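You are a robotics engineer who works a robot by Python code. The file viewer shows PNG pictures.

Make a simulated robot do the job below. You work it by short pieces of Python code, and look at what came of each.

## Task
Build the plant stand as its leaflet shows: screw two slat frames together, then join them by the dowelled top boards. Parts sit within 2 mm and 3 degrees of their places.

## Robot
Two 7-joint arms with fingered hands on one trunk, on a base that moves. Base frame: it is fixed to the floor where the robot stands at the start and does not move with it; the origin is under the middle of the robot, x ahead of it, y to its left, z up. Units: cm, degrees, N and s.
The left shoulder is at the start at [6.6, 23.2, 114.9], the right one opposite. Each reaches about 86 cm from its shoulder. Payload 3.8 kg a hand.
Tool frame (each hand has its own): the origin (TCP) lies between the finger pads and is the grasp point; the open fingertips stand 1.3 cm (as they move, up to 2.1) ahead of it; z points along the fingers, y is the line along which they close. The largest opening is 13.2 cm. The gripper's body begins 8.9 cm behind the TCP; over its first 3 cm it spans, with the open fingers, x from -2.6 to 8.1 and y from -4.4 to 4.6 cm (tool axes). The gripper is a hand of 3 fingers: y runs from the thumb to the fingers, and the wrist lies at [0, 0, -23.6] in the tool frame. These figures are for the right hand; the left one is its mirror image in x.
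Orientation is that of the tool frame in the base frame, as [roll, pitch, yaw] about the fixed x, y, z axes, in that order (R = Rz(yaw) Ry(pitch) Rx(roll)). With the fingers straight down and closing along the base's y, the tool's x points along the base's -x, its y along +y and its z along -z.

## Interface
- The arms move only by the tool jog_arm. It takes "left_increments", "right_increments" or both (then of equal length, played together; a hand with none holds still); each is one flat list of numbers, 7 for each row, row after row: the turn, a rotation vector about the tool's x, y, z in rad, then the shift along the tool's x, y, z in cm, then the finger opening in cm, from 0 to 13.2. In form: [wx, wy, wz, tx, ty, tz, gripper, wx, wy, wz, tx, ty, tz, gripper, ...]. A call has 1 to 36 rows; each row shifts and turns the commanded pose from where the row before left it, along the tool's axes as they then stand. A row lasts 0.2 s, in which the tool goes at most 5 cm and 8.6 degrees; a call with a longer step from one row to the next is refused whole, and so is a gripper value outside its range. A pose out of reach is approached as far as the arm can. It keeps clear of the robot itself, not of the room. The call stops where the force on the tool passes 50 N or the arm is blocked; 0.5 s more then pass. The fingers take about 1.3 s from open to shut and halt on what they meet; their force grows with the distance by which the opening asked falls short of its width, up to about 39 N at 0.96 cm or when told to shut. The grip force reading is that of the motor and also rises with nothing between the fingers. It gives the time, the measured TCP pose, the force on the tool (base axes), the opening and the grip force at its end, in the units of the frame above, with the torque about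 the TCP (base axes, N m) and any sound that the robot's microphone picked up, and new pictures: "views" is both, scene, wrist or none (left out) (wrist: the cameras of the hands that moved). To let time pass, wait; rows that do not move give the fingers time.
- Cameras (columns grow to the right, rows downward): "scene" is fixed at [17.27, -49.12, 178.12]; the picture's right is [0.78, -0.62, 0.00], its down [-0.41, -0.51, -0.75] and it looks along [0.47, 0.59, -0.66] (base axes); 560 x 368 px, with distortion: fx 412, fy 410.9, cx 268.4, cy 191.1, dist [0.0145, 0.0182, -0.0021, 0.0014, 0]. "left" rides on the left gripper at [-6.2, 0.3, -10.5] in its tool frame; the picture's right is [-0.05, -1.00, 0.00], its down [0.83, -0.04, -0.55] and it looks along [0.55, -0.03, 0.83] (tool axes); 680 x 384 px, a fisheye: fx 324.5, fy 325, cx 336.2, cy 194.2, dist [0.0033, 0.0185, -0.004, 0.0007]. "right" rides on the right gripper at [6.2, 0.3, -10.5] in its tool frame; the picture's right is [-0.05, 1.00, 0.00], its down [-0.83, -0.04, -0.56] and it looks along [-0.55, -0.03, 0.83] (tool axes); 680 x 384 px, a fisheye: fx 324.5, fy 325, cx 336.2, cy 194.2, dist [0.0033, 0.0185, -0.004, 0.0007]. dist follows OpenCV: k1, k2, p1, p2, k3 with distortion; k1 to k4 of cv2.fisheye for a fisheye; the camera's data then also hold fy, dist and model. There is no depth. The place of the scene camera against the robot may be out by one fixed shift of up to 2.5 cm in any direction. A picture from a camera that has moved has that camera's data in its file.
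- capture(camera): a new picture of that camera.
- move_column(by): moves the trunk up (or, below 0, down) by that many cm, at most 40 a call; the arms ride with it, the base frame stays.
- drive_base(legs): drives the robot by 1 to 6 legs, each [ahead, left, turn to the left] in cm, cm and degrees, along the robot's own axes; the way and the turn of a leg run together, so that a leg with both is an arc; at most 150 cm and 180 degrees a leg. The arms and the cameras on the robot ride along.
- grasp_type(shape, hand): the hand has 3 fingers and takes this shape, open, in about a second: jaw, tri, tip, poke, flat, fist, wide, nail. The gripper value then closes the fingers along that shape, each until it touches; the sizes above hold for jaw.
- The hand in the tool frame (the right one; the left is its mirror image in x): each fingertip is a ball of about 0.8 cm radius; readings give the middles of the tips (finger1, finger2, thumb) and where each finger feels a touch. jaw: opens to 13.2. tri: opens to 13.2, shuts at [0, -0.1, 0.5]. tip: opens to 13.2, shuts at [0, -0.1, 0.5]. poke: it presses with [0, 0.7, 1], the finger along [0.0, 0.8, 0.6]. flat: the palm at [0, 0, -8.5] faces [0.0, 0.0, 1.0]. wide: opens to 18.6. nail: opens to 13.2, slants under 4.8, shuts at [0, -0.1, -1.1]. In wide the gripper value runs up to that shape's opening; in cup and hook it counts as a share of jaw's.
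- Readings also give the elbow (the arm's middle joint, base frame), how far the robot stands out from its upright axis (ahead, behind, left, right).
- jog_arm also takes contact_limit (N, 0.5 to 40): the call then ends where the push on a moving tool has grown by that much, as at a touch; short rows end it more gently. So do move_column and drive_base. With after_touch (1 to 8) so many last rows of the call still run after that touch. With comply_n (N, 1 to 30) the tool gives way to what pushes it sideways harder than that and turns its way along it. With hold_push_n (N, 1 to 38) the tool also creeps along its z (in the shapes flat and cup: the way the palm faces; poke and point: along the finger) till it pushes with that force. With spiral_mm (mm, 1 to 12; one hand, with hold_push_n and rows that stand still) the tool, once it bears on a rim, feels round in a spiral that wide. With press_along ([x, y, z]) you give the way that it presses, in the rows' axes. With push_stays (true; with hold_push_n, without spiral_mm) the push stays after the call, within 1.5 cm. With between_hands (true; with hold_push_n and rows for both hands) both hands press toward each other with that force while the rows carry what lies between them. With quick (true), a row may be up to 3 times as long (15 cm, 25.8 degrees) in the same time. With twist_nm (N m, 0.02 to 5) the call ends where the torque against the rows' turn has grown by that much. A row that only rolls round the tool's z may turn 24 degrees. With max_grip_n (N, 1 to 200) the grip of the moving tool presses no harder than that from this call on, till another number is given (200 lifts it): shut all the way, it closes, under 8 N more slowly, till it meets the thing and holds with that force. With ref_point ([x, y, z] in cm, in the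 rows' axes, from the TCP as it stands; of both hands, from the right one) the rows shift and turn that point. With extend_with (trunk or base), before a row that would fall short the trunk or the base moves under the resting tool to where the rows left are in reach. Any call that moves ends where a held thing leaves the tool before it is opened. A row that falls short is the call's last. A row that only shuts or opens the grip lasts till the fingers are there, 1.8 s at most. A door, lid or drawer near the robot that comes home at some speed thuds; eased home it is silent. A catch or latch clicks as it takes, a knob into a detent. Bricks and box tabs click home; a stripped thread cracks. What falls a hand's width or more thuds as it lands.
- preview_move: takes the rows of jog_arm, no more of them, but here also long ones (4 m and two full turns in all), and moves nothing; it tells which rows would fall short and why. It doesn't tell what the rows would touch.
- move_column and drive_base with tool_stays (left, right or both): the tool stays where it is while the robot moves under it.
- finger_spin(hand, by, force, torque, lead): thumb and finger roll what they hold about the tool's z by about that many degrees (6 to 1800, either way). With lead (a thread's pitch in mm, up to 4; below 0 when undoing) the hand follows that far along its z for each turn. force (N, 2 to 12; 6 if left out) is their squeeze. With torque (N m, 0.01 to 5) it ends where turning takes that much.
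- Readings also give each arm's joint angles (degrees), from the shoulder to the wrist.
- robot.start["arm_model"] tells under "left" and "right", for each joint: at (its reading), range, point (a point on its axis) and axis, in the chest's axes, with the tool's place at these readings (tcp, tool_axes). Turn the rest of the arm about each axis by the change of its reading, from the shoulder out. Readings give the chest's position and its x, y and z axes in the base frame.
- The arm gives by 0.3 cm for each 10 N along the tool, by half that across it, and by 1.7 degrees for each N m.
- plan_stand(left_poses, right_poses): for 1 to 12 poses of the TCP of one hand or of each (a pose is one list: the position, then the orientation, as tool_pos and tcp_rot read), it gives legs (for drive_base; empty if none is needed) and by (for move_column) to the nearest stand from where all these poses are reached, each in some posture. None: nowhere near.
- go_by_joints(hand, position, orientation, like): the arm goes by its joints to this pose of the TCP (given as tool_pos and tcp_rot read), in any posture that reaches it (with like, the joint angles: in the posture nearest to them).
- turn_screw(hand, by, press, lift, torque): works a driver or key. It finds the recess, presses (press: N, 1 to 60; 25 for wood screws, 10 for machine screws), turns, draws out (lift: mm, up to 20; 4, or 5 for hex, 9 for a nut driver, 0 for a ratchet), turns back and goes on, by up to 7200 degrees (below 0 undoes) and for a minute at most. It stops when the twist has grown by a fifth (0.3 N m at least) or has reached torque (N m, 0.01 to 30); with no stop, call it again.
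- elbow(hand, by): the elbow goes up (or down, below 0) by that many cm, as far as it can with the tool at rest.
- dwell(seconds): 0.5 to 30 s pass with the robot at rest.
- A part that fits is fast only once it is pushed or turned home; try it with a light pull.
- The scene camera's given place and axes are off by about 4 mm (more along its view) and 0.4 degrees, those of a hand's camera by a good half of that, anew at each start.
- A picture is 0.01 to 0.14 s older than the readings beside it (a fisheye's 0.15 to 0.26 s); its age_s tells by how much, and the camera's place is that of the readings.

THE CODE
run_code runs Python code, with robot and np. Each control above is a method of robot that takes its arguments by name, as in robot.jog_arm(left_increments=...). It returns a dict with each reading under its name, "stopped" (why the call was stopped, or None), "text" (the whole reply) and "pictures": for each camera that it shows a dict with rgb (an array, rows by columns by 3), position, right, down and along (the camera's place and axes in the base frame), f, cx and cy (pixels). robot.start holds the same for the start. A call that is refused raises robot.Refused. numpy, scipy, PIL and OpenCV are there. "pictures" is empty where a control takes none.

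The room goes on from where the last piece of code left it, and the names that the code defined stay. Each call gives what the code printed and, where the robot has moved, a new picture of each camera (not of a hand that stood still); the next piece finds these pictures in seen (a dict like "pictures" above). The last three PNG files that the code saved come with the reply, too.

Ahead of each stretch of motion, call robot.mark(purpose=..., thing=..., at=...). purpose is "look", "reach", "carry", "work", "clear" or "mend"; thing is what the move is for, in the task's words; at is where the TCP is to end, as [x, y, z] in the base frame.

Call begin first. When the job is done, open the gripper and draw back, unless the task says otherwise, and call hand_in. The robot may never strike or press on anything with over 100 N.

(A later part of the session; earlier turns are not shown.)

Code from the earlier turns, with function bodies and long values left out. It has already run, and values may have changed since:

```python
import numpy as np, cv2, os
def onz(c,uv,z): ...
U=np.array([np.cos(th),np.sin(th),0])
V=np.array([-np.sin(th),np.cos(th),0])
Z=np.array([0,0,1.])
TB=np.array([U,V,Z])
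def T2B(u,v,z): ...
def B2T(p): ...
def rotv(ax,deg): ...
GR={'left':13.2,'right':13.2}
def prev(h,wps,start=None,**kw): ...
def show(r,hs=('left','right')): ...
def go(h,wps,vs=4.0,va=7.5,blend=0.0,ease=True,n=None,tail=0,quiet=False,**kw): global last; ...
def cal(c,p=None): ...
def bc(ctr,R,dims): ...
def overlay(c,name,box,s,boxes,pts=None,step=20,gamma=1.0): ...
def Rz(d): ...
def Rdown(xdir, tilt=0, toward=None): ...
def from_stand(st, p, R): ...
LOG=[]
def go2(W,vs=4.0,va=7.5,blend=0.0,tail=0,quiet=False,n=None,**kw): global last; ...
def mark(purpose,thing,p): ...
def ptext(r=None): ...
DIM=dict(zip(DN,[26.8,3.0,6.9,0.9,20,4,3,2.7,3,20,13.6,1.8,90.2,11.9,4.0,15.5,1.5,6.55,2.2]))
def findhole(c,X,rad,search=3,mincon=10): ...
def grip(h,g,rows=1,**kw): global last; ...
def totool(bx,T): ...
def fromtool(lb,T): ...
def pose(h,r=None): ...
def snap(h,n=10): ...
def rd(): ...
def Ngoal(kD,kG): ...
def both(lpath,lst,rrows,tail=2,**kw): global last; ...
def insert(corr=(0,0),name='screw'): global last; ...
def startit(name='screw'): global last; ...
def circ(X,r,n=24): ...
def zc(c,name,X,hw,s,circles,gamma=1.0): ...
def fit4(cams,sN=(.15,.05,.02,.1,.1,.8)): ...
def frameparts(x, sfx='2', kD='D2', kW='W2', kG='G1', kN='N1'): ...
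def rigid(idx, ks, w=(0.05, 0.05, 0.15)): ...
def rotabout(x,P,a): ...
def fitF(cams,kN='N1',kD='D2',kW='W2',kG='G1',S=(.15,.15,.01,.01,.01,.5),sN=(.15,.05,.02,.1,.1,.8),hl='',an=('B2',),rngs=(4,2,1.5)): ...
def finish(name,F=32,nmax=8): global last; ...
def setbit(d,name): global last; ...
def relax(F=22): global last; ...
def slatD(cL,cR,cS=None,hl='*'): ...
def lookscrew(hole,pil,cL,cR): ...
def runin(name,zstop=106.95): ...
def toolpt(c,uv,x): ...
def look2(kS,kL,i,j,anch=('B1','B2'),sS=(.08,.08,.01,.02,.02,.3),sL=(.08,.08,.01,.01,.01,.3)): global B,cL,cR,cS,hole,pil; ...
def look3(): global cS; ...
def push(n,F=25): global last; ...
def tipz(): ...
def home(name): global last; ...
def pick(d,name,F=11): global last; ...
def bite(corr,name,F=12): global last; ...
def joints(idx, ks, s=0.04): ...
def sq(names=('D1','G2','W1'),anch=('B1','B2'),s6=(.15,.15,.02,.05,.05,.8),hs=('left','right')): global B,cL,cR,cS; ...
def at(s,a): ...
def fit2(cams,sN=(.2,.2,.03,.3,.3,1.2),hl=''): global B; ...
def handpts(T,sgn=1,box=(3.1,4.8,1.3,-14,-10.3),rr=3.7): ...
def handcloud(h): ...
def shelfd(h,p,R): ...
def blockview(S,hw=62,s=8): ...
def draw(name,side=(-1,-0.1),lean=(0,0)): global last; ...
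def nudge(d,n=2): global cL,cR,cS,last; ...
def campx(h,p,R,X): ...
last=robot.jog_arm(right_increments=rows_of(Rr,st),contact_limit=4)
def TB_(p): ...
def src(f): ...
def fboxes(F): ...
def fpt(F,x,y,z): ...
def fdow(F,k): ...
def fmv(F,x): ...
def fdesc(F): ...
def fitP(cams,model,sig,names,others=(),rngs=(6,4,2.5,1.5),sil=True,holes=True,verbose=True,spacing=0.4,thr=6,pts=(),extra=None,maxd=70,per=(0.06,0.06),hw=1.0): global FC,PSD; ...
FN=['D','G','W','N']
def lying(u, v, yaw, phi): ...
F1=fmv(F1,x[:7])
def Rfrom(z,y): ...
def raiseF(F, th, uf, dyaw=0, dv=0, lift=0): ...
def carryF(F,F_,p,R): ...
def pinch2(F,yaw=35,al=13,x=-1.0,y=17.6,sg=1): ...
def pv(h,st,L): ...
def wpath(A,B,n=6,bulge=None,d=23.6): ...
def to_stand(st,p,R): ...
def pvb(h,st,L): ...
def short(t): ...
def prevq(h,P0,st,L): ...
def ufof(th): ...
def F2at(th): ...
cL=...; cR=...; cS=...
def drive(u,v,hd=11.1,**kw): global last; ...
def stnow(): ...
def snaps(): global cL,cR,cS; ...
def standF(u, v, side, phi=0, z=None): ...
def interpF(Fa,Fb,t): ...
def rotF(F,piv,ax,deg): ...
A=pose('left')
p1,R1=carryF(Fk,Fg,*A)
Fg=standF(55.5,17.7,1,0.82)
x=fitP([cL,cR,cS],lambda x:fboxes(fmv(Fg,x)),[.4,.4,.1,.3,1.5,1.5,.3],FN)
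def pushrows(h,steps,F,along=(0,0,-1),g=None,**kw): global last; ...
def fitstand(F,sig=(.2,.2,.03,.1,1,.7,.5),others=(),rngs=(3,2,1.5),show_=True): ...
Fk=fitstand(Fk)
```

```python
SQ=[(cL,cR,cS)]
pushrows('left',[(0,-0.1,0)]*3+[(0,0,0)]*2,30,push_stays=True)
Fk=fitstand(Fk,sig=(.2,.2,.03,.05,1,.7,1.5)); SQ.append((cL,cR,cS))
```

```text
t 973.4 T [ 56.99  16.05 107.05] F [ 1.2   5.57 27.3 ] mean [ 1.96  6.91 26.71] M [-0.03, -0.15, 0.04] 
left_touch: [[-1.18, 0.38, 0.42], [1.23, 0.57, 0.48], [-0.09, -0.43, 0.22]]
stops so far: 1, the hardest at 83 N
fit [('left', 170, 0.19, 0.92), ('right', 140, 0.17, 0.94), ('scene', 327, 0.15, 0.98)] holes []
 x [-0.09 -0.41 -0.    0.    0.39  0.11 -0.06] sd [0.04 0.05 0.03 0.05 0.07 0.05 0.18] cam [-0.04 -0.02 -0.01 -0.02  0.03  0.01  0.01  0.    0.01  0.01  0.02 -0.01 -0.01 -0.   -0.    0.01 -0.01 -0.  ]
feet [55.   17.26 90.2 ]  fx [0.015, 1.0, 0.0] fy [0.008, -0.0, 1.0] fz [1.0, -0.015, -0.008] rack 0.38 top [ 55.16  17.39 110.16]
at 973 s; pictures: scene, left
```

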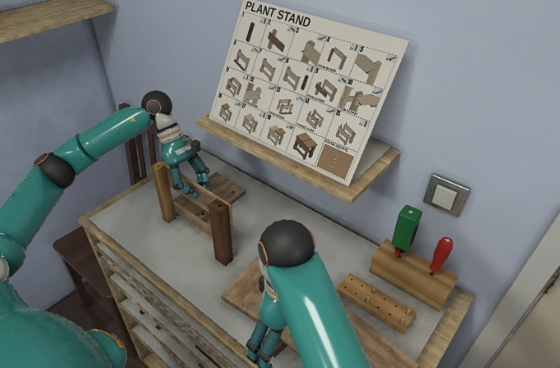

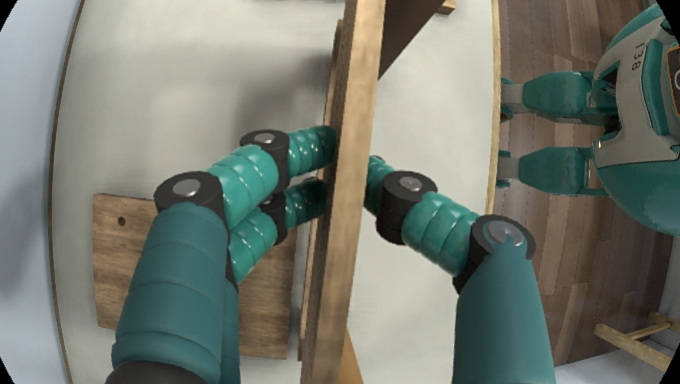

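```python
pushrows('left',[(-0.06,0,0),(-0.06,0,0),(0,0,0)]+[(0,-0.11,0)]*4+[(0,0,0)]*3,38,push_stays=True)
Fk=fitstand(Fk,sig=(.2,.3,.03,.05,1,.7,1.5)); SQ.append((cL,cR,cS))
```

```text
t 975.6 T [ 56.84  15.67 105.94] F [ 2.78  6.89 29.7 ] mean [ 2.67  8.35 28.88] M [0.02, -0.12, -0.02] 
left_touch: [[-1.12, 0.26, 0.43], [1.17, 0.59, 0.43], [0.07, -0.52, 0.17]]
stops so far: 1, the hardest at 83 N
fit [('left', 129, 0.22, 0.95), ('right', 138, 0.14, 0.93), ('scene', 316, 0.16, 0.97)] holes []
 x [-0.05 -0.08  0.   -0.01 -0.55 -0.01  0.05] sd [0.04 0.05 0.03 0.05 0.07 0.05 0.19] cam [-0.03 -0.04 -0.01 -0.02  0.05 -0.01 -0.02 -0.01  0.01  0.02  0.    0.   -0.02  0.    0.    0.   -0.01 -0.  ]
feet [54.95 17.18 90.21]  fx [0.015, 1.0, 0.0] fy [-0.002, -0.0, 1.0] fz [1.0, -0.015, 0.002] rack 0.43 top [ 54.92  17.33 110.17]
at 976 s; pictures: scene, left
```

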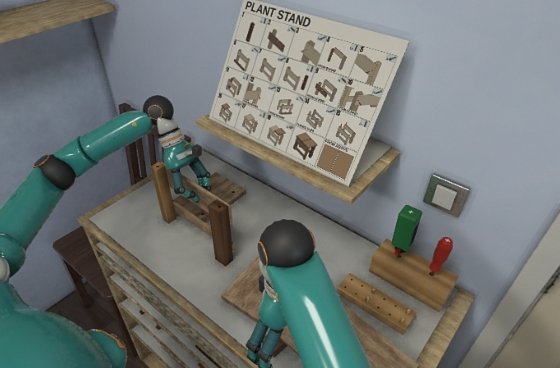

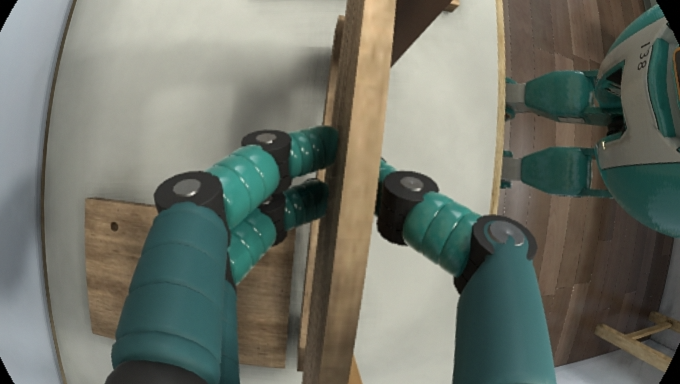

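```python
p,R=pose('left')
rows=[]
for d,g in [((0.02,0.15,0.35),0),((0.02,0.15,0.35),0),((0,0,0),0.6),((0,0,0),1.0),((0,0,0),1.3),((0,0,0),1.6),((0,0,0),2.0),((0,0,0),2.0),((0,0,0),2.0)]:
    rows+=[0,0,0]+[float(a) for a in R.T@T2B(*d)]+[g]
mark('clear','slat frame',p+6*Z)
last=robot.jog_arm(left_increments=rows); GR['left']=2.0
show(last,('left',)); ptext(); print(last['left_fingertips'],last['left_touch'])
Fk=fitstand(Fk,sig=(.2,.3,.03,.05,1,.7,1.5)); SQ.append((cL,cR,cS))
overlay(FC[2],'o2.png',(110,100,300,310),5,fboxes(Fk))
```

```text
left T [ 56.6   15.69 104.72] rot [-173.9, 29.7, 107.5] F [0.6, 0.9, 0.1] w 2.02 gf 0.1 J [92.0, 61.5, -40.5, 79.7, -70.9, 96.5, -131.3]
stops so far: 1, the hardest at 83 N
Traceback (most recent call last):
  File "code305", line 7, in <module>
    show(last,('left',)); ptext(); print(last['left_fingertips'],last['left_touch'])
                                                                 ~~~~^^^^^^^^^^^^^^
KeyError: 'left_touch'
at 979 s; pictures: scene, left
```

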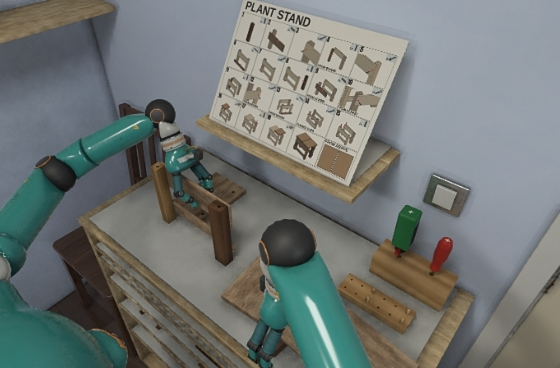

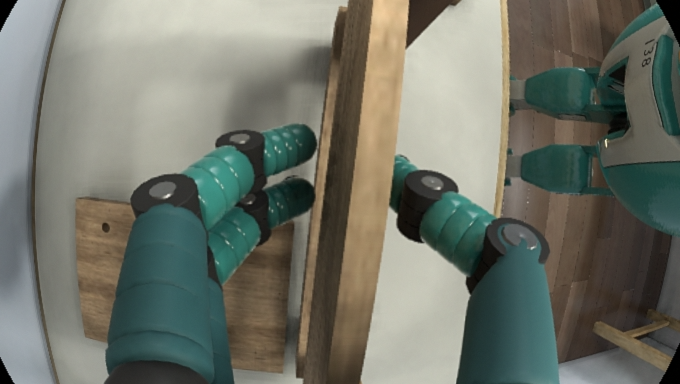

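```python
Fk=fitstand(Fk,sig=(.2,.3,.03,.05,1,.7,1.5)); SQ.append((cL,cR,cS))
overlay(FC[2],'o2.png',(110,100,300,310),5,fboxes(Fk))
# scene only, frame flat on the mat
for c in [q[2] for q in SQ]:
    x=fitP([c],lambda x:fboxes(fmv(Fk,x)),(.3,.5,.01,.01,.3,.7,2),FN,rngs=(3,2,1.5),verbose=False,sil=False); print(fdesc(fmv(Fk,x)),PSD[6])
p,R=pose('left'); print((p-fpt(Fk,0,0,1.475+.44))@Fk[1])
```

```text
fit [('left', 139, 0.18, 1.0), ('right', 139, 0.13, 0.96), ('scene', 290, 0.13, 0.99)] holes []
 x [-0.07  0.    0.    0.    0.01 -0.07  0.07] sd [0.04 0.06 0.03 0.05 0.07 0.05 0.2 ] cam [-0.1  -0.11 -0.01  0.02  0.01 -0.02  0.01  0.04 -0.01 -0.03  0.02 -0.02 -0.03  0.01 -0.   -0.01 -0.02 -0.  ]
feet [54.88 17.18 90.21]  fx [0.016, 1.0, 0.0] fy [-0.002, -0.0, 1.0] fz [1.0, -0.016, 0.002] rack 0.50 top [ 54.85  17.35 110.17]
feet [55.06 17.66 90.21]  fx [0.018, 1.0, -0.0] fy [0.005, -0.0, 1.0] fz [1.0, -0.018, -0.005] rack 0.16 0.197942655379567
feet [54.96 17.24 90.21]  fx [0.016, 1.0, -0.0] fy [0.013, -0.0, 1.0] fz [1.0, -0.016, -0.013] rack 0.20 0.19441497250336556
feet [54.92 17.18 90.21]  fx [0.016, 1.0, -0.0] fy [0.004, -0.0, 1.0] fz [1.0, -0.016, -0.004] rack 0.24 0.19475632579211263
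feet [54.91 17.18 90.21]  fx [0.016, 1.0, -0.0] fy [0.002, -0.0, 1.0] fz [1.0, -0.016, -0.002] rack 0.36 0.19671562054612485
[-1.45 14.61 -0.06]
at 979 s; pictures: o2.png
```

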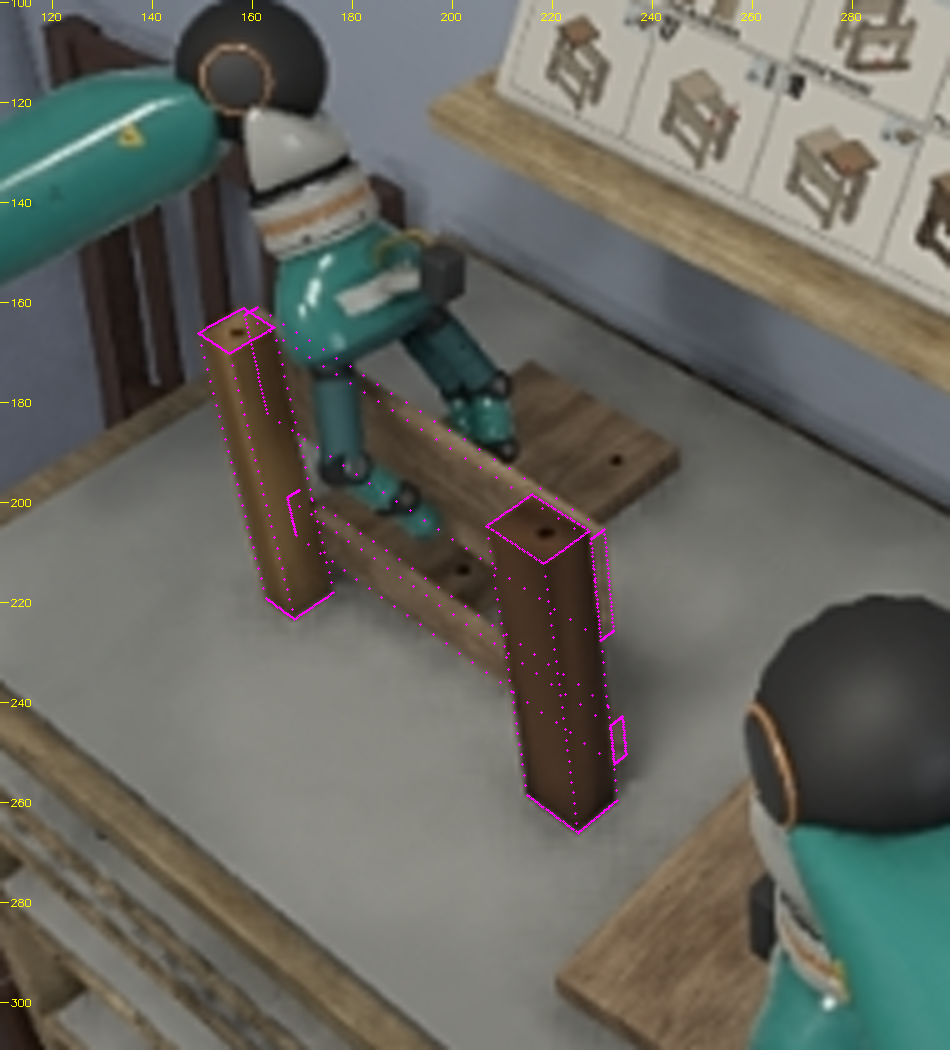

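```python
FAR=Fk
x=fitP([cR,cS],lambda x:fboxes(fmv(F1,x)),[.2,.2,.02,.05,.05,.5,.3],FN); F1=fmv(F1,x); print(fdesc(F1))
def wgrip(F,x=-1.3,dz=0.45):
    fx,fy,fz=F[1].T
    return fpt(F,x,DIM['Ll']-DIM['h1'],1.475+DIM['ts']/2+dz),Rfrom(-fz,-fy)
pg,Rg=wgrip(F1); print(B2T(pg),TB@Rg)
NEARg=(FAR[0]-13.0*FAR[1][:,2]*np.array([1,1,0]),Rz(-0.92)@standF(0,0,-1)[1],F1[2]); print(fdesc(NEARg))
pn,Rn=carryF(F1,NEARg,pg,Rg); print(B2T(pn),TB@Rn)
# things on the floor behind, from the left camera
c=SQ[0][0]
for c in LOG[-30:]:
    if c['kind']=='left' and abs(B2T(c['tool'][0])[0]-57.43)<0.05 and B2T(c['tool'][0])[2]<107.6: cc=cal(c)
print([B2T(onz(cc,uv,0)[0] if np.ndim(onz(cc,uv,0))>1 else onz(cc,uv,0)).round(0) for uv in [(558,302),(608,290),(645,350),(540,333),(612,320)]])
def upF(F,th,ug,vg,clear,dyaw):
    fx,fy,fz=F[1].T; R=Rz(dyaw)@rotv(fx,th)@F[1]; G=(np.zeros(3),R,F[2])
    g=fpt(G,-1.3,DIM['Ll']-DIM['h1'],1.475+DIM['ts']/2+0.45); low=min(bc(*b)[:,2].min() for b in fboxes(G))
    o=T2B(ug,vg,0)-g; o[2]=DIM['ZT']+clear-low; return (o,R,F[2])
A=pose('right'); st=stnow(); g0=B2T(pg)
Lr=[carryF(F1,upF(F1,th,g0[0]+2*th/90,g0[1]+12*th/90,1+2*th/90,5.6*th/90),pg,Rg) for th in range(0,91,10)]
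L0=[(pg+8*Z,Rg),(pg,Rg)]
for p,R in Lr: print(B2T(p),B2T(p-23.6*R[:,2]))
print(prevq('right',A,st,L0+Lr))
for st2 in [(-19,26,11.1),(-19,32,11.1),(-16,30,11.1),(-22,26,11.1),(-19,20,11.1)]:
    Lq=[from_stand(st2,pn+3*Z,Rn),from_stand(st2,pn,Rn),from_stand(st2,pn-4*U,Rn)]
    print(st2,prevq('right',A,st,L0+Lr+wpath(Lr[-1],Lq[0],5)+Lq[1:]))
```

```text
fit [('right', 226, 0.2, 0.97), ('scene', 49, 0.15, 1.0)] holes [[-0.4, -0.1]]
 x [-0.01 -0.15  0.   -0.   -0.03 -0.07 -0.09] sd [0.04 0.07 0.02 0.05 0.05 0.09 0.14] cam [-0.04 -0.    0.02 -0.01  0.01  0.02 -0.01  0.01 -0.   -0.01 -0.    0.  ]
feet [ 41.14 -31.51  91.7 ]  fx [-0.115, -0.993, 0.0] fy [0.993, -0.115, 0.0] fz [-0.0, 0.0, 1.0] rack 0.53
[ 57.13 -32.21  94.07] [[-0.12 -0.99  0.  ]
 [-0.99  0.12 -0.  ]
 [ 0.   -0.   -1.  ]]
feet [41.88 17.39 90.21]  fx [-0.016, -1.0, 0.0] fy [0.0, 0.0, 1.0] fz [-1.0, 0.016, 0.0] rack 0.53
[ 39.53  18.58 106.18] [[-0.02 -0.    1.  ]
 [-1.    0.   -0.02]
 [-0.   -1.    0.  ]]
[array([-118.,   85.,    0.]), array([-187.,   86.,    0.]), array([-340.,  181.,    0.]), array([-107.,  105.,    0.]), array([-212.,  116.,    0.])]
[ 57.13 -32.21  95.08] [ 57.13 -32.2  118.68]
[ 57.36 -30.87  98.02] [ 53.27 -30.44 121.26]
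[ 57.58 -29.54 100.76] [ 49.54 -28.78 122.93]
[ 57.8  -28.21 103.22] [ 46.04 -27.22 123.66]
[ 58.02 -26.87 105.34] [ 42.89 -25.78 123.42]
[ 58.24 -25.54 107.06] [ 40.2  -24.43 122.22]
[ 58.47 -24.21 108.33] [ 38.05 -23.17 120.12]
[ 58.69 -22.87 109.11] [ 36.53 -22.   117.18]
[ 58.91 -21.54 109.41] [ 35.68 -20.87 113.5 ]
[ 59.13 -20.21 109.2 ] [ 35.54 -19.79 109.2 ]
12|J5|1.6/12.0
(-19, 26, 11.1) 12,13,14,15,16,17,18|J5|1.6/12.0
(-19, 32, 11.1) 12,13,14,15,16,17,18,19|J5|1.6/12.0
(-16, 30, 11.1) 12,13,14,15,16,17,18|J5|1.6/12.0
(-22, 26, 11.1) 12,13,14,15,16|J5|1.6/12.0
(-19, 20, 11.1) 12,13,14,15|J5|1.6/12.0
at 979 s; pictures: scene
```

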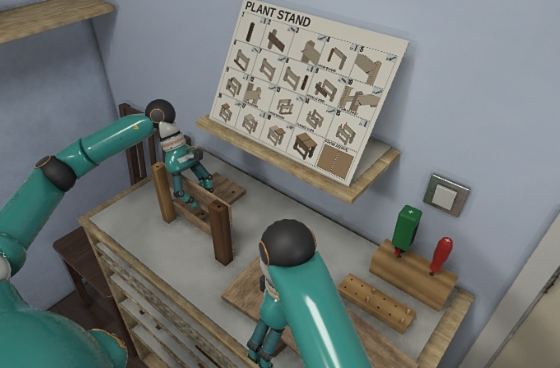

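```python
def path1(thmax,u1,v1,n=9): return [carryF(F1,upF(F1,th,g0[0]+(u1-g0[0])*th/thmax,g0[1]+(v1-g0[1])*th/thmax,1+2*th/thmax,5.6*th/thmax),pg,Rg) for th in np.linspace(0,thmax,n+1)]
def up(L,dz): return [(p+dz*Z,R) for p,R in L]
for dz in (0,6,12):
  for thm,u1,v1 in [(90,59,-20),(90,63,-20),(60,59,-20)]:
    Lr=path1(thm,u1,v1,12); o=[]
    for st2 in [(-19,26,11.1),(-19,32,11.1),(-22,24,11.1)]:
        Lq=[from_stand(st2,pn+3*Z,Rn),from_stand(st2,pn,Rn),from_stand(st2,pn-4*U,Rn)]
        o.append(prevq('right',A,st,up(L0+Lr+wpath(Lr[-1],Lq[0],10)+Lq[1:],dz)))
    print(dz,thm,u1,v1,o)
```

```text
0 90 59 -20 ['14,15,16,17,18,19,20,21,22,23|J5|0.6/5.0', '14,15,16,17,18,19,20,21,22,23,24,26|J5|0.6/5.0', '14,15,16,17,18,19,20|J5|0.6/5.0']
0 90 63 -20 ['14,15,16,17,18,19,20|J5|0.7/5.0', '14,15,16,17,18,19,20,21,22,23,24,26|J5|0.7/5.0', '14,15,16,17,18,19|J5|0.7/5.0']
0 60 59 -20 ['ok', '26|J3, 5|2.1/1.0', 'ok']
6 90 59 -20 ['15,16,17,18,19,20|J5|0.9/6.0', '15,16,17,18,19,20,21,22,23|J5|0.9/6.0', '15,16,17,18,19|J5|0.9/6.0']
6 90 63 -20 ['15,16,17,18,19,20|J5|1.0/7.0', '15,16,17,18,19,20,21,22|J5|1.0/7.0', '15,16,17,18,19|J5|1.0/7.0']
6 60 59 -20 ['ok', 'ok', 'ok']
12 90 59 -20 ['ok', 'ok', 'ok']
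12 90 63 -20 ['ok', 'ok', 'ok']
12 60 59 -20 ['ok', 'ok', 'ok']
at 979 s; pictures: scene
```

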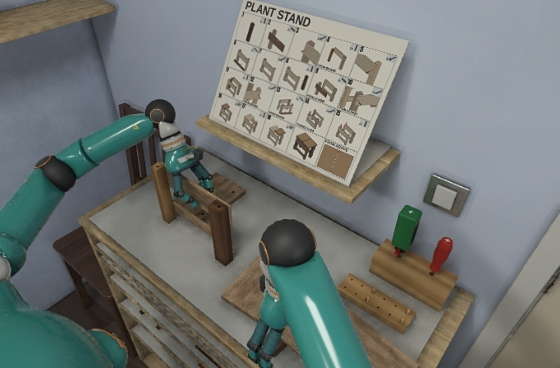

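```python
Lr=path1(60,63,-30,12); st2=(-20,25,11.1)
Lq=[from_stand(st2,pn+3*Z,Rn),from_stand(st2,pn,Rn),from_stand(st2,pn-4*U,Rn)]
print(prevq('right',A,st,L0+Lr+wpath(Lr[-1],Lq[0],10)+Lq[1:]))
pL,RL=pose('left')
def Rside(tilt,yaw=0):  # left hand, y along +u, wrist tilted toward +v
    return Rz(yaw)@rotv(-U,tilt)@Rdown(V)
print(TB@Rside(30),TB@RL)
wL=[(pL+1.5*Z+0.3*V,RL,3.6),(pL+8.5*Z+2.5*V,RL,4.0),(T2B(50,27,117),Rside(50),6.0)]
wR=[(T2B(52,-31.5,106),Rg,9.0),(pg+3.2*Z,Rg,9.0)]
print(short(prev('left',wL)),short(prev('right',wR)),[round(shelfd('left',p,R),1) for p,R,g in wL])
```

```text
ok
[[-0.    1.   -0.  ]
 [ 0.87  0.   -0.5 ]
 [-0.5  -0.   -0.87]] [[-0.1   0.99 -0.05]
 [ 0.86  0.06 -0.5 ]
 [-0.49 -0.09 -0.86]]
ok ok [5.1, 4.5, 16.3]
at 979 s; pictures: scene
```

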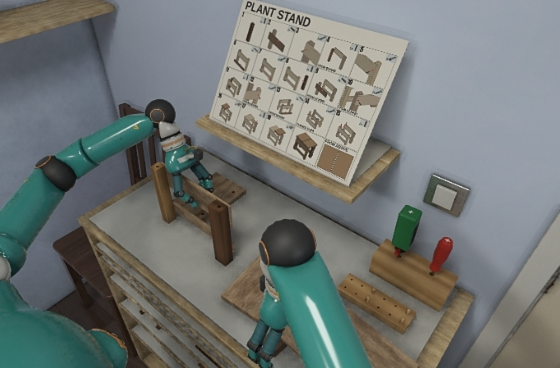

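```python
wL=[(pL+1.5*Z+0.3*V,RL,3.6),(pL+9.8*Z+2.5*V,RL,4.0),(T2B(50,27,117.5),Rside(50),6.0)]
mark('reach','slat frame',pg)
r=go2({'left':wL,'right':wR},vs=3.0,blend=0.5,tail=2)
snaps()
x=fitP([cR,cS],lambda x:fboxes(fmv(F1,x)),[.2,.2,.02,.05,.05,.5,.3],FN); F1=fmv(F1,x); print(fdesc(F1))
overlay(FC[0],'o.png',(0,0,680,384),2,fboxes(F1))
x=fitP([cL,cR,cS],lambda x:fboxes(fmv(FAR,x)),(.2,.3,.03,.05,.1,.7,1.5),FN); print(fdesc(fmv(FAR,x)))
overlay(FC[0],'o2.png',(0,0,680,384),2,fboxes(fmv(FAR,x)))
print(last['right_fingertips'])
```

```text
left T [ 50.23  26.93 117.5 ] rot [-179.9, 50.0, 101.4] F [-0.3, -0.4, 0.0] w 5.94 gf 0.0 J [81.4, 81.6, -23.7, 79.2, -46.0, 99.4, -143.7]
  err [ 0.17 -0.09 -0.03] 0.23 t 981.8
right T [ 57.16 -32.1   97.35] rot [180.0, 0.1, -85.5] F [0.5, 0.4, 0.0] w 8.92 gf 0.0 J [103.1, 71.8, -72.6, 83.2, -81.3, 92.8, 41.5]
  err [0.04 0.09 0.06] 0.18 t 981.8
fit [('right', 184, 0.21, 0.96), ('scene', 148, 0.08, 0.98)] holes [[0.1, 0.0]]
 x [ 0.05  0.11  0.01  0.    0.02  0.   -0.09] sd [0.04 0.05 0.02 0.05 0.04 0.07 0.14] cam [-0.04 -0.07  0.06  0.02 -0.05 -0.04 -0.01  0.   -0.   -0.   -0.01  0.  ]
feet [ 41.19 -31.4   91.71]  fx [-0.115, -0.993, 0.0] fy [0.993, -0.115, -0.0] fz [0.0, 0.0, 1.0] rack 0.43
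fit [('left', 343, 0.19, 0.97), ('scene', 376, 0.14, 0.98)] holes []
 x [ 0.09  0.02 -0.02 -0.02  0.1   0.07  0.2 ] sd [0.05 0.05 0.03 0.05 0.06 0.06 0.09] cam [-0.   -0.07 -0.04 -0.01  0.   -0.01 -0.    0.   -0.    0.   -0.   -0.   -0.01 -0.01  0.    0.01 -0.01 -0.  ]
feet [54.97 17.2  90.19]  fx [0.015, 1.0, -0.0] fy [0.0, 0.0, 1.0] fz [1.0, -0.015, -0.0] rack 0.71
[[1.2, 5.32, 0.57], [-1.2, 5.32, 0.45], [-0.01, -5.4, 0.39]]
at 982 s; pictures: scene, right, left, o.png, o2.png
```

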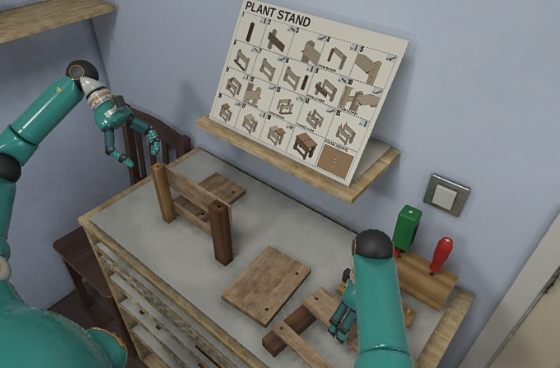

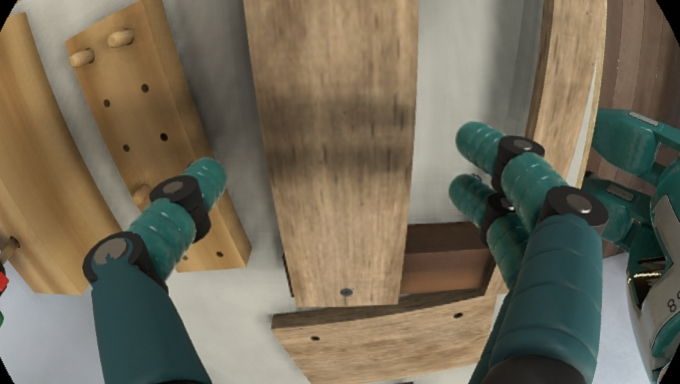

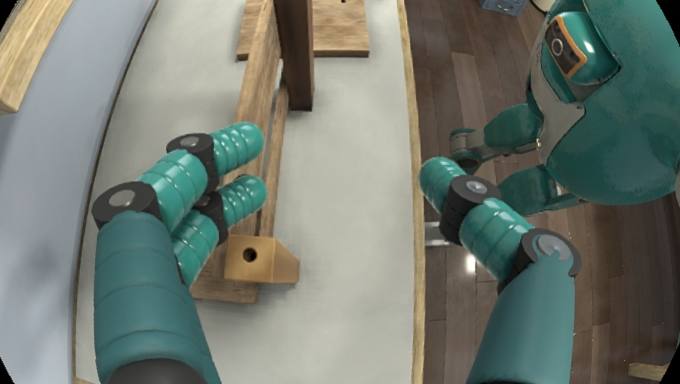

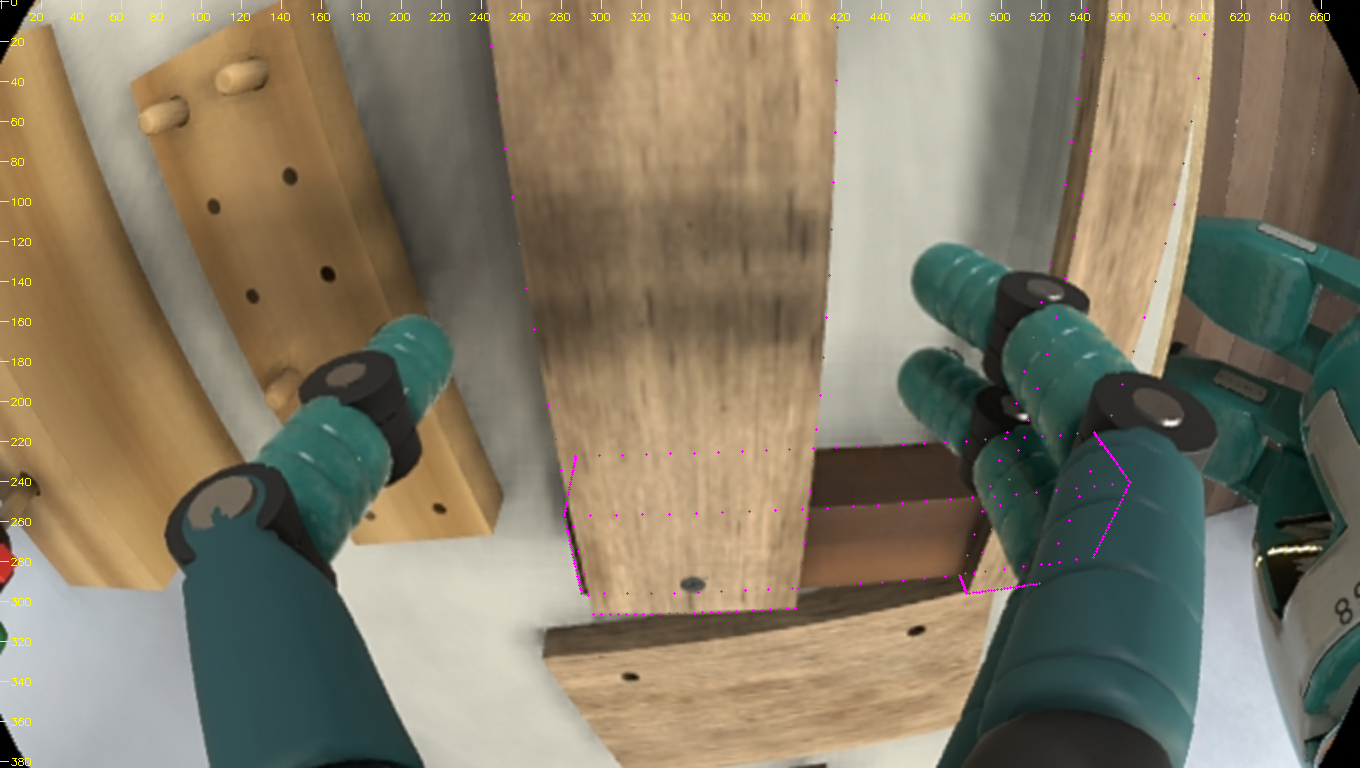

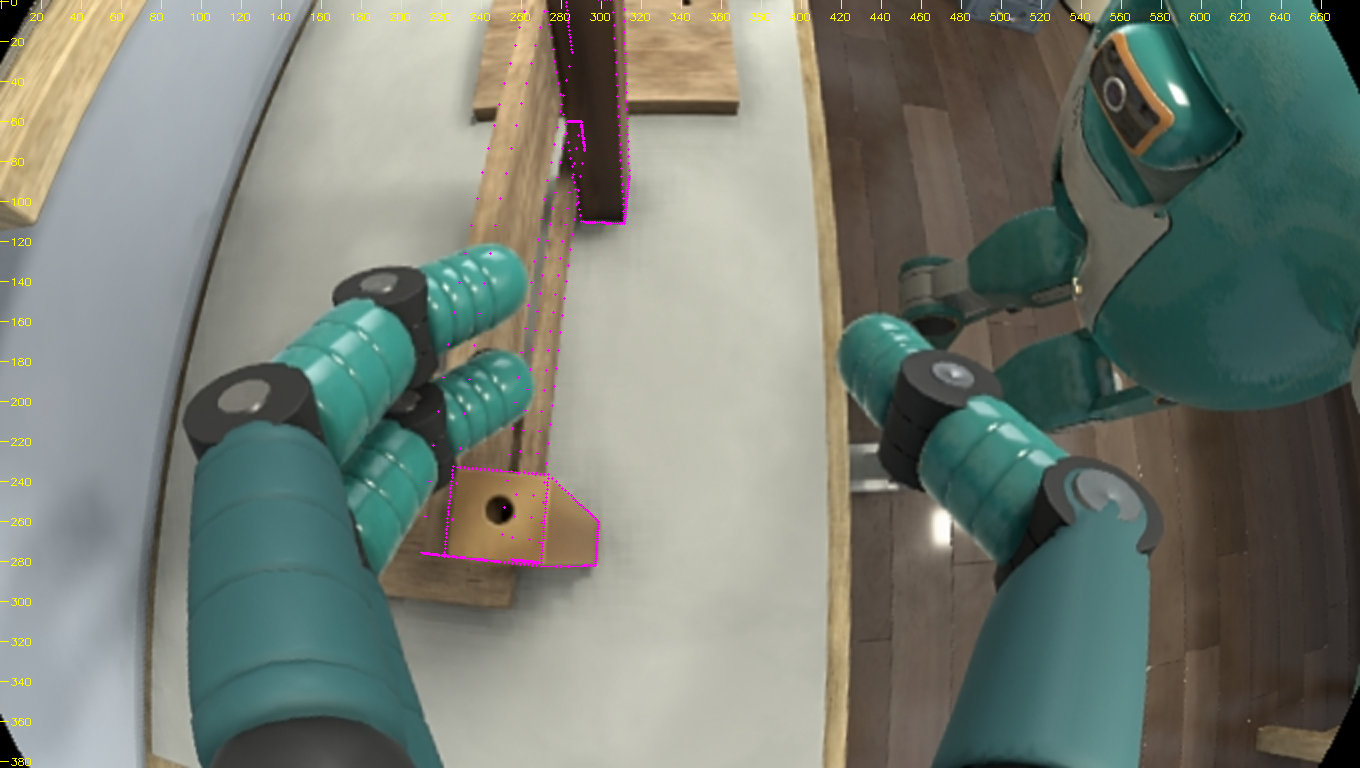

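```python
FAR=fmv(FAR,x); cH=FC[0]
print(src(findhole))
X=fdow(FAR,'G'); uv=findhole(cH,X,0.4,4); print(uv)
Xh=np.ravel(onz(cH,uv,B2T(X)[2])); print('hole in frame coords',(Xh-X)@FAR[1])
zc(cH,'h.png',X,35,10,[(circ(X,0.4),(0,255,0)),(circ(Xh,0.4),(255,0,0))])
pg,Rg=wgrip(F1,dz=0.38)
r=go('right',[(pg+0.8*Z,Rg,8.6),(pg,Rg,8.2)],vs=1.5,tail=1,contact_limit=5)
if not r['stopped']:
    grip('right',0,rows=2,max_grip_n=200)
    p,R=pose('right'); print(B2T(p),[B2T(p+R@np.array(t)) for t in last['right_fingertips']])
```

```text
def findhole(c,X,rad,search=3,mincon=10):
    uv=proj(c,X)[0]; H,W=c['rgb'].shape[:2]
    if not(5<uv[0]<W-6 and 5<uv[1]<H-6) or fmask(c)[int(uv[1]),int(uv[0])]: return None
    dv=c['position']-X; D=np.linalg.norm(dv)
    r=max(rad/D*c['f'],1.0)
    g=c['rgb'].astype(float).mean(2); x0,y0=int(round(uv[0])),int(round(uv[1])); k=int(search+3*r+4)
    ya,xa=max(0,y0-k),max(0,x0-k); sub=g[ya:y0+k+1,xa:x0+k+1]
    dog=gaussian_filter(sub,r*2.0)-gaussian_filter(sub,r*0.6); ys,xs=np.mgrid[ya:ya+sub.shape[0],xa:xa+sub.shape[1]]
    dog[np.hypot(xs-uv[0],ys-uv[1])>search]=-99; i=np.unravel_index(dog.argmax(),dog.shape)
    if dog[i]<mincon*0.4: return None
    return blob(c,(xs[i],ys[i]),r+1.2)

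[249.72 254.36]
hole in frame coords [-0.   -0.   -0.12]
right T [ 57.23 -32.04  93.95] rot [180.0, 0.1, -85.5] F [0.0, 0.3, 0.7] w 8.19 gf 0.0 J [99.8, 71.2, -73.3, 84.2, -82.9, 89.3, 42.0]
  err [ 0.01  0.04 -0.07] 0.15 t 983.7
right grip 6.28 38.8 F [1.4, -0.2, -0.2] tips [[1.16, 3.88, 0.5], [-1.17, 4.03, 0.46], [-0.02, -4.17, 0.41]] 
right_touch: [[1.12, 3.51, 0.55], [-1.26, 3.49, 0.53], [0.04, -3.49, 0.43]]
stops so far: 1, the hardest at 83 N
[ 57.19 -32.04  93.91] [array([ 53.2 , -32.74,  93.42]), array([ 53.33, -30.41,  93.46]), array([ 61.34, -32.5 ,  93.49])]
at 985 s; pictures: scene, right, h.png
```

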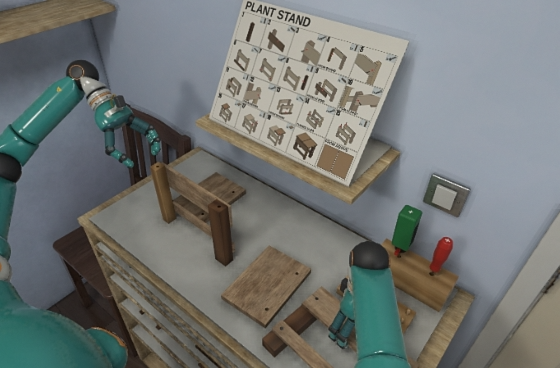

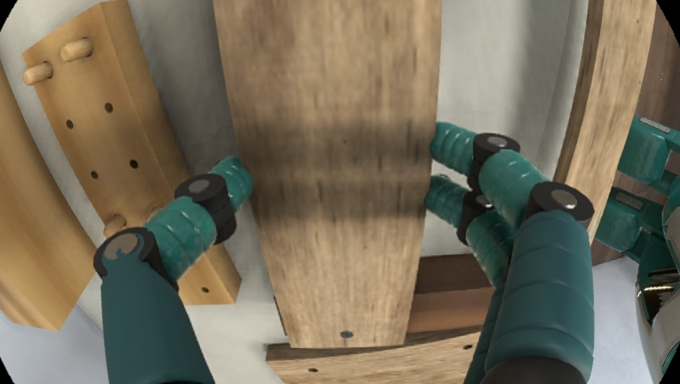

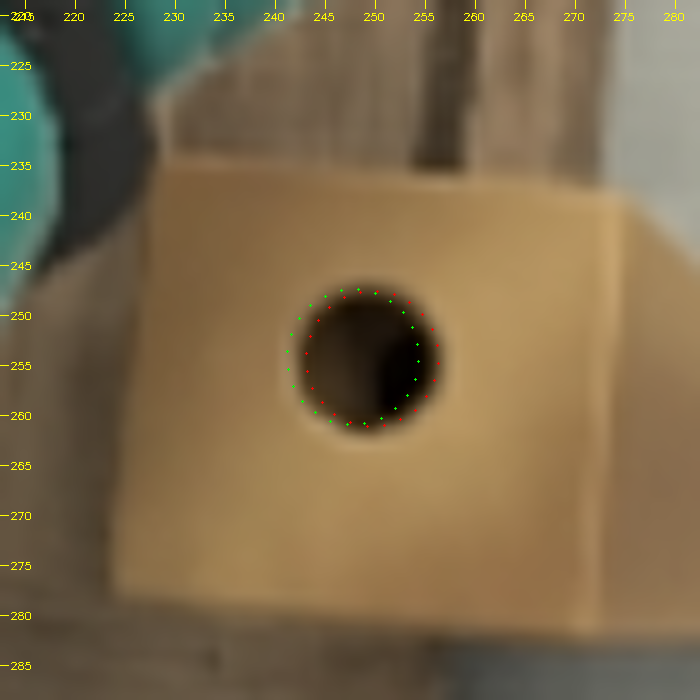

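```python
cR=snap('right'); cS=snap('scene')
x=fitP([cR,cS],lambda x:fboxes(fmv(F1,x)),[.2,.2,.03,.1,.1,.5,.1],FN,verbose=False); F1=fmv(F1,x); print(fdesc(F1))
A=pose('right'); pn,Rn=carryF(F1,NEARg,*A)
mark('carry','slat frame',pn)
r=go('right',[(A[0]+1.2*Z,A[1],0)],vs=0.6,tail=2)
print(last.get('right_touch'),last['right_wrist_torque'])
cR=snap('right'); cS=snap('scene'); F0=(F1[0]+1.1*Z,F1[1],F1[2])
x=fitP([cR,cS],lambda x:fboxes(fmv(F0,x)),[.2,.2,.4,1,2,.5,.1],FN); Fk=fmv(F0,x); print(fdesc(Fk))
overlay(FC[0],'o.png',(0,0,680,384),2,fboxes(Fk))
```

```text
feet [ 41.22 -31.4   91.72]  fx [-0.115, -0.993, 0.0] fy [0.993, -0.115, -0.002] fz [0.002, 0.0, 1.0] rack 0.43
right T [ 57.29 -32.05  94.99] rot [-179.7, -0.2, -85.4] F [0.0, 0.1, -4.9] w 6.24 gf 39.0 J [100.9, 71.4, -72.9, 84.3, -82.8, 90.5, 42.2]
  err [ 0.02 -0.04 -0.05] 0.54 t 986.6
[[1.16, 3.45, 0.51], [-1.13, 3.47, 0.53], [-0.03, -3.59, 0.38]] [0.0, -0.22, 0.02]
fit [('right', 146, 0.16, 0.97), ('scene', 158, 0.11, 0.96)] holes [[0.1, -0.2]]
 x [ 0.04 -0.06 -0.18 -0.29 -1.01  0.04  0.03] sd [0.04 0.05 0.06 0.11 0.1  0.06 0.09] cam [-0.04  0.03 -0.02 -0.01 -0.01  0.   -0.01  0.01 -0.   -0.01 -0.    0.  ]
feet [ 41.26 -31.47  92.64]  fx [-0.114, -0.993, 0.003] fy [0.993, -0.114, 0.016] fz [-0.015, 0.005, 1.0] rack 0.46
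at 987 s; pictures: scene, right, o.png
```

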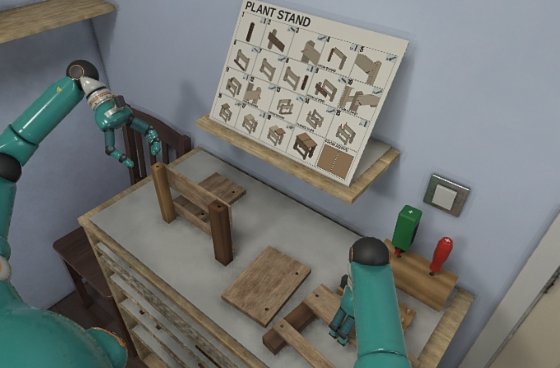

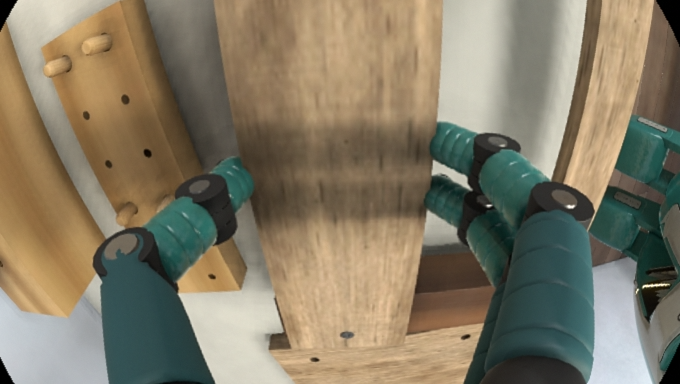

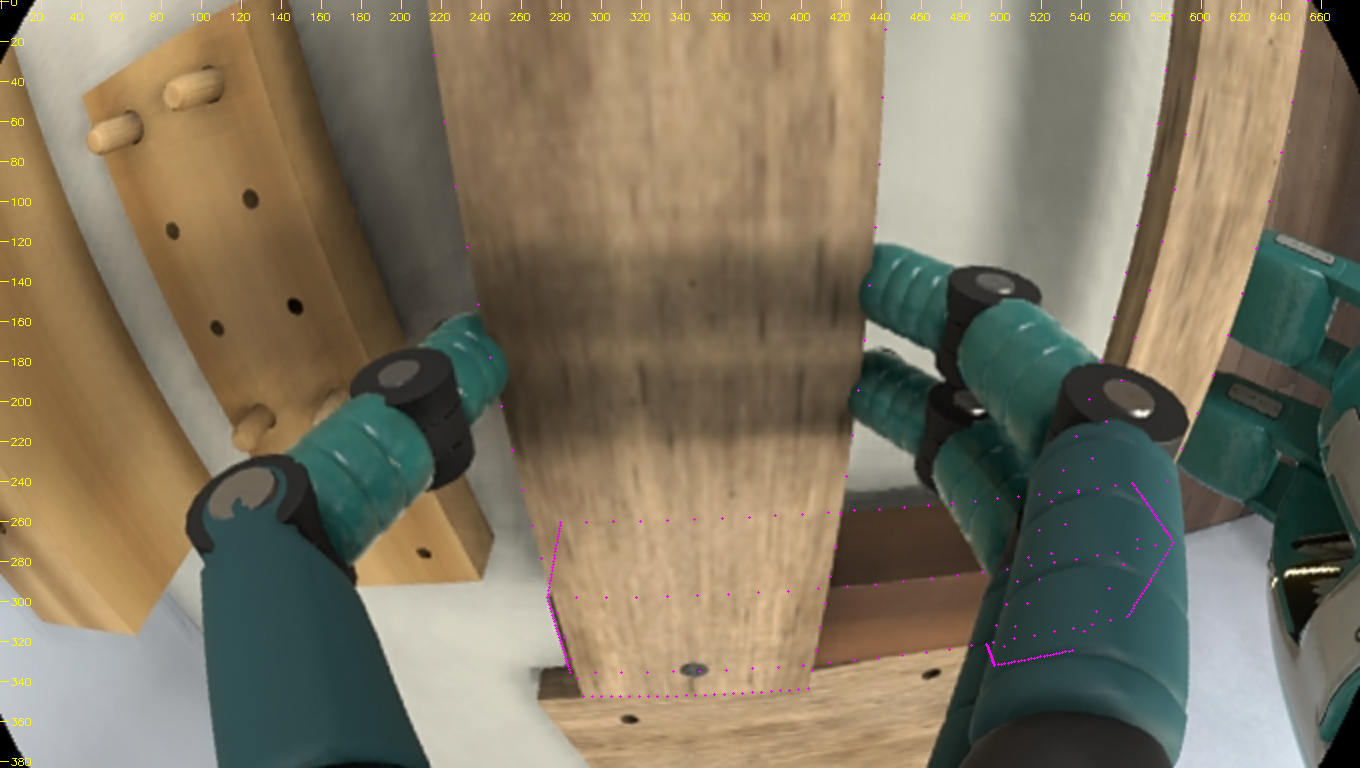

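```python
A=pose('right'); st=stnow(); g0=B2T(A[0])
def path1(thmax,u1,v1,n=9): return [carryF(Fk,upF(F1,th,g0[0]+(u1-g0[0])*th/thmax,g0[1]+(v1-g0[1])*th/thmax,1.1+1.9*th/thmax,5.6*th/thmax),*A) for th in np.linspace(0,thmax,n+1)[1:]]
Lr=path1(60,63,-31,12); pn,Rn=carryF(Fk,NEARg,*A)
Lq=[from_stand(st2,pn+2*Z,Rn),from_stand(st2,pn,Rn),from_stand(st2,pn-4*U,Rn)]
t=prevq('right',A,st,Lr+wpath(Lr[-1],Lq[0],10)+Lq[1:]); print(t)
if t=='ok':
    r=go('right',[(p,R,0) for p,R in Lr],vs=2.0,va=5.0,tail=2)
    print(last.get('right_touch'),last['right_wrist_torque'])
    F0=carryF_=None
    B=pose('right'); Q=B[1]@A[1].T; F0=(B[0]+Q@(Fk[0]-A[0]),Q@Fk[1],Fk[2])
    cR=snap('right'); cS=snap('scene')
    x=fitP([cR,cS],lambda x:fboxes(fmv(F0,x)),[.3,.2,.3,1,2,1,.1],FN); Fk=fmv(F0,x); print(fdesc(Fk))
    print('TCP in frame',(B[0]-Fk[0])@Fk[1])
```

```text
ok
right T [ 63.26 -31.04 108.83] rot [-120.9, 0.1, -79.9] F [0.5, 0.6, -3.8] w 6.23 gf 38.8 J [99.6, 90.7, -67.7, 120.2, -129.9, 59.5, 70.2]
  err [-0.01 -0.   -0.05] 0.25 t 989.9
[[1.22, 3.55, 0.49], [-1.21, 3.53, 0.47], [0.02, -3.57, 0.38]] [0.01, -0.07, -0.02]
fit [('right', 164, 0.14, 0.98), ('scene', 246, 0.29, 0.79)] holes [[0.1, -0.1]]
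 x [ 0.18  0.03 -0.07  0.27 -0.06  0.32  0.08] sd [0.05 0.04 0.05 0.08 0.09 0.08 0.09] cam [-0.09 -0.06  0.11  0.01 -0.04  0.01 -0.03  0.02 -0.02 -0.02 -0.01  0.01]
feet [ 57.13 -32.03  93.88]  fx [-0.011, -1.0, -0.007] fy [0.504, -0.011, 0.863] fz [-0.863, 0.006, 0.504] rack 0.54
TCP in frame [-1.21 15.93  2.35]
at 990 s; pictures: scene, right
```

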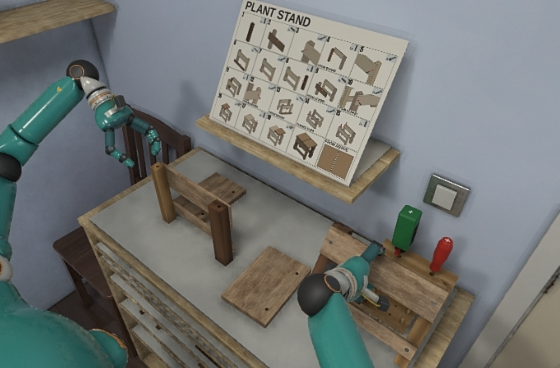

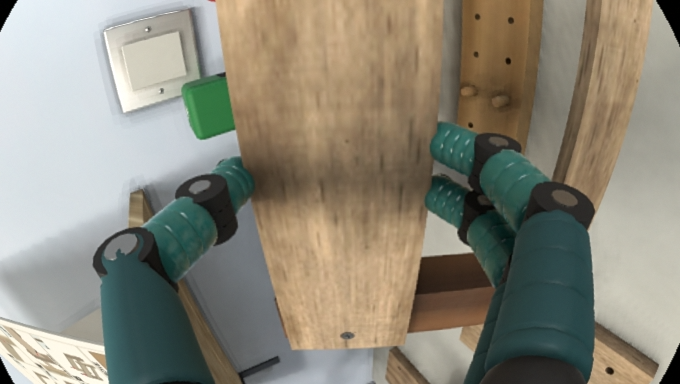

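```python
A=pose('right'); st=stnow(); LOC=totool((Fk[0],Fk[1],Fk[2]),A)
NEARg=(FAR[0]-13.0*FAR[1][:,2]*np.array([1,1,0]),Rz(-0.88)@standF(0,0,-1)[1],0.5)
pn,Rn=carryF(Fk,NEARg,*A)
for st2 in [(-21,22,11.1),(-19.5,22,11.1),(-19,24,11.1)]:
    Lq=[from_stand(st2,pn+2*Z,Rn),from_stand(st2,pn,Rn),from_stand(st2,pn-4*U,Rn)]
    print(st2,prevq('right',A,st,wpath(A,Lq[0],12)+Lq[1:]),prevq('left',pose('left'),st2,[(T2B(41.6,36,108),Rside(90)),(T2B(41.6,29.5,107),Rside(90))]))
```

```text
(-21, 22, 11.1) ok ok
(-19.5, 22, 11.1) ok ok
(-19, 24, 11.1) ok ok
at 990 s; pictures: scene
```

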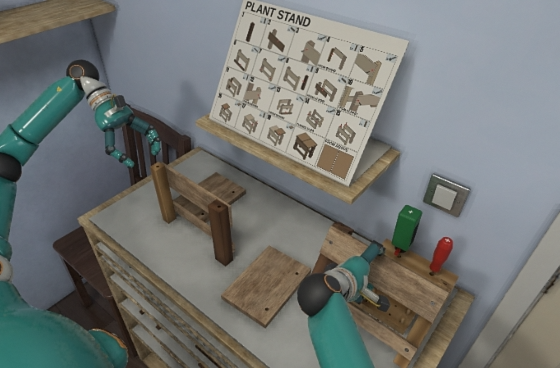

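```python
r=drive(-20,22)
print(last.get('right_touch'))
A=pose('right'); st=stnow()
F0=fromtool(LOC,A); snaps()
x=fitP([cR,cS,cL],lambda x:fboxes(fmv(F0,x)),[.3,.2,.3,1,2,1,.1],FN,others=fboxes(FAR)); Fk=fmv(F0,x); print(fdesc(Fk)); print('TCP in frame',(A[0]-Fk[0])@Fk[1])
pn,Rn=carryF(Fk,NEARg,*A)
Lw=wpath(A,(pn+1.0*Z,Rn),12)
for p,R in Lw:
    G=carryF((A[0],A[1]),(p,R),Fk[0],Fk[1]); C=B2T(np.vstack([bc(*b) for b in fboxes((*G,0.5))])); print(B2T(p),C.min(0),C.max(0))
```

```text
base [-12.66  14.13   0.  ] 10.6 stopped in leg 1: the held thing left the tool; the commanded pose is now the measured one
STOPPED stopped in leg 1: the held thing left the tool; the commanded pose is now the measured one
left T [ 36.16  42.08 117.35] rot [-179.8, 49.9, 101.5] F [-0.1, 0.0, -0.4] w 5.93 gf 0.0 J [82.8, 82.4, -24.8, 79.3, -45.3, 99.2, -143.8]
right T [ 49.36 -15.91 108.9 ] rot [-121.1, 0.1, -79.8] F [0.1, -0.5, 0.9] w 0.01 gf 39.5 J [99.6, 90.7, -67.7, 119.9, -129.6, 59.6, 69.8]
None
fit [('right', 19, 0.57, 0.58), ('scene', 64, 0.97, 0.42)] holes [[-0.0, 0.2]]
 x [-0.05 -0.22  0.07  0.31 -0.43 -2.12  0.02] sd [0.07 0.09 0.06 0.23 0.29 0.29 0.1 ] cam [-0.01  0.01  0.02 -0.01 -0.01  0.   -0.    0.   -0.   -0.   -0.   -0.    0.    0.    0.    0.    0.    0.  ]
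feet [ 43.16 -17.1   94.  ]  fx [-0.048, -0.999, -0.012] fy [0.499, -0.034, 0.866] fz [-0.865, 0.036, 0.5] rack 0.56
TCP in frame [-1.75 15.88  2.2 ]
[ 48.71 -12.92 108.63] [ 41.35 -28.4   92.68] [ 54.38  -0.89 112.06]
[ 48.11 -10.02 108.42] [ 41.43 -25.49  92.31] [ 53.66   1.97 111.95]
[ 47.47  -7.11 108.23] [ 41.48 -22.57  91.99] [ 52.89   4.83 111.85]
[ 46.79  -4.2  108.05] [ 41.5  -19.64  91.72] [ 52.08   7.69 111.76]
[ 46.07  -1.29 107.89] [ 41.48 -16.71  91.5 ] [ 51.2   10.56 111.68]
[ 45.31   1.62 107.75] [ 41.35 -13.78  91.33] [ 50.28  13.43 111.61]
[ 44.5    4.54 107.61] [ 41.13 -10.85  91.2 ] [ 49.31  16.3  111.54]
[ 43.65   7.46 107.49] [40.87 -7.91 91.12] [ 48.28  19.18 111.47]
[ 42.75  10.38 107.38] [40.56 -4.97 91.08] [ 47.21  22.07 111.4 ]
[ 41.81  13.31 107.27] [40.22 -2.03 91.07] [ 46.08  24.96 111.32]
[ 40.83  16.24 107.17] [39.83  0.92 91.11] [ 44.9   27.85 111.25]
[ 39.8   19.17 107.07] [39.4   3.87 91.17] [ 43.67  30.75 111.16]
at 998 s; pictures: scene, right, left
```

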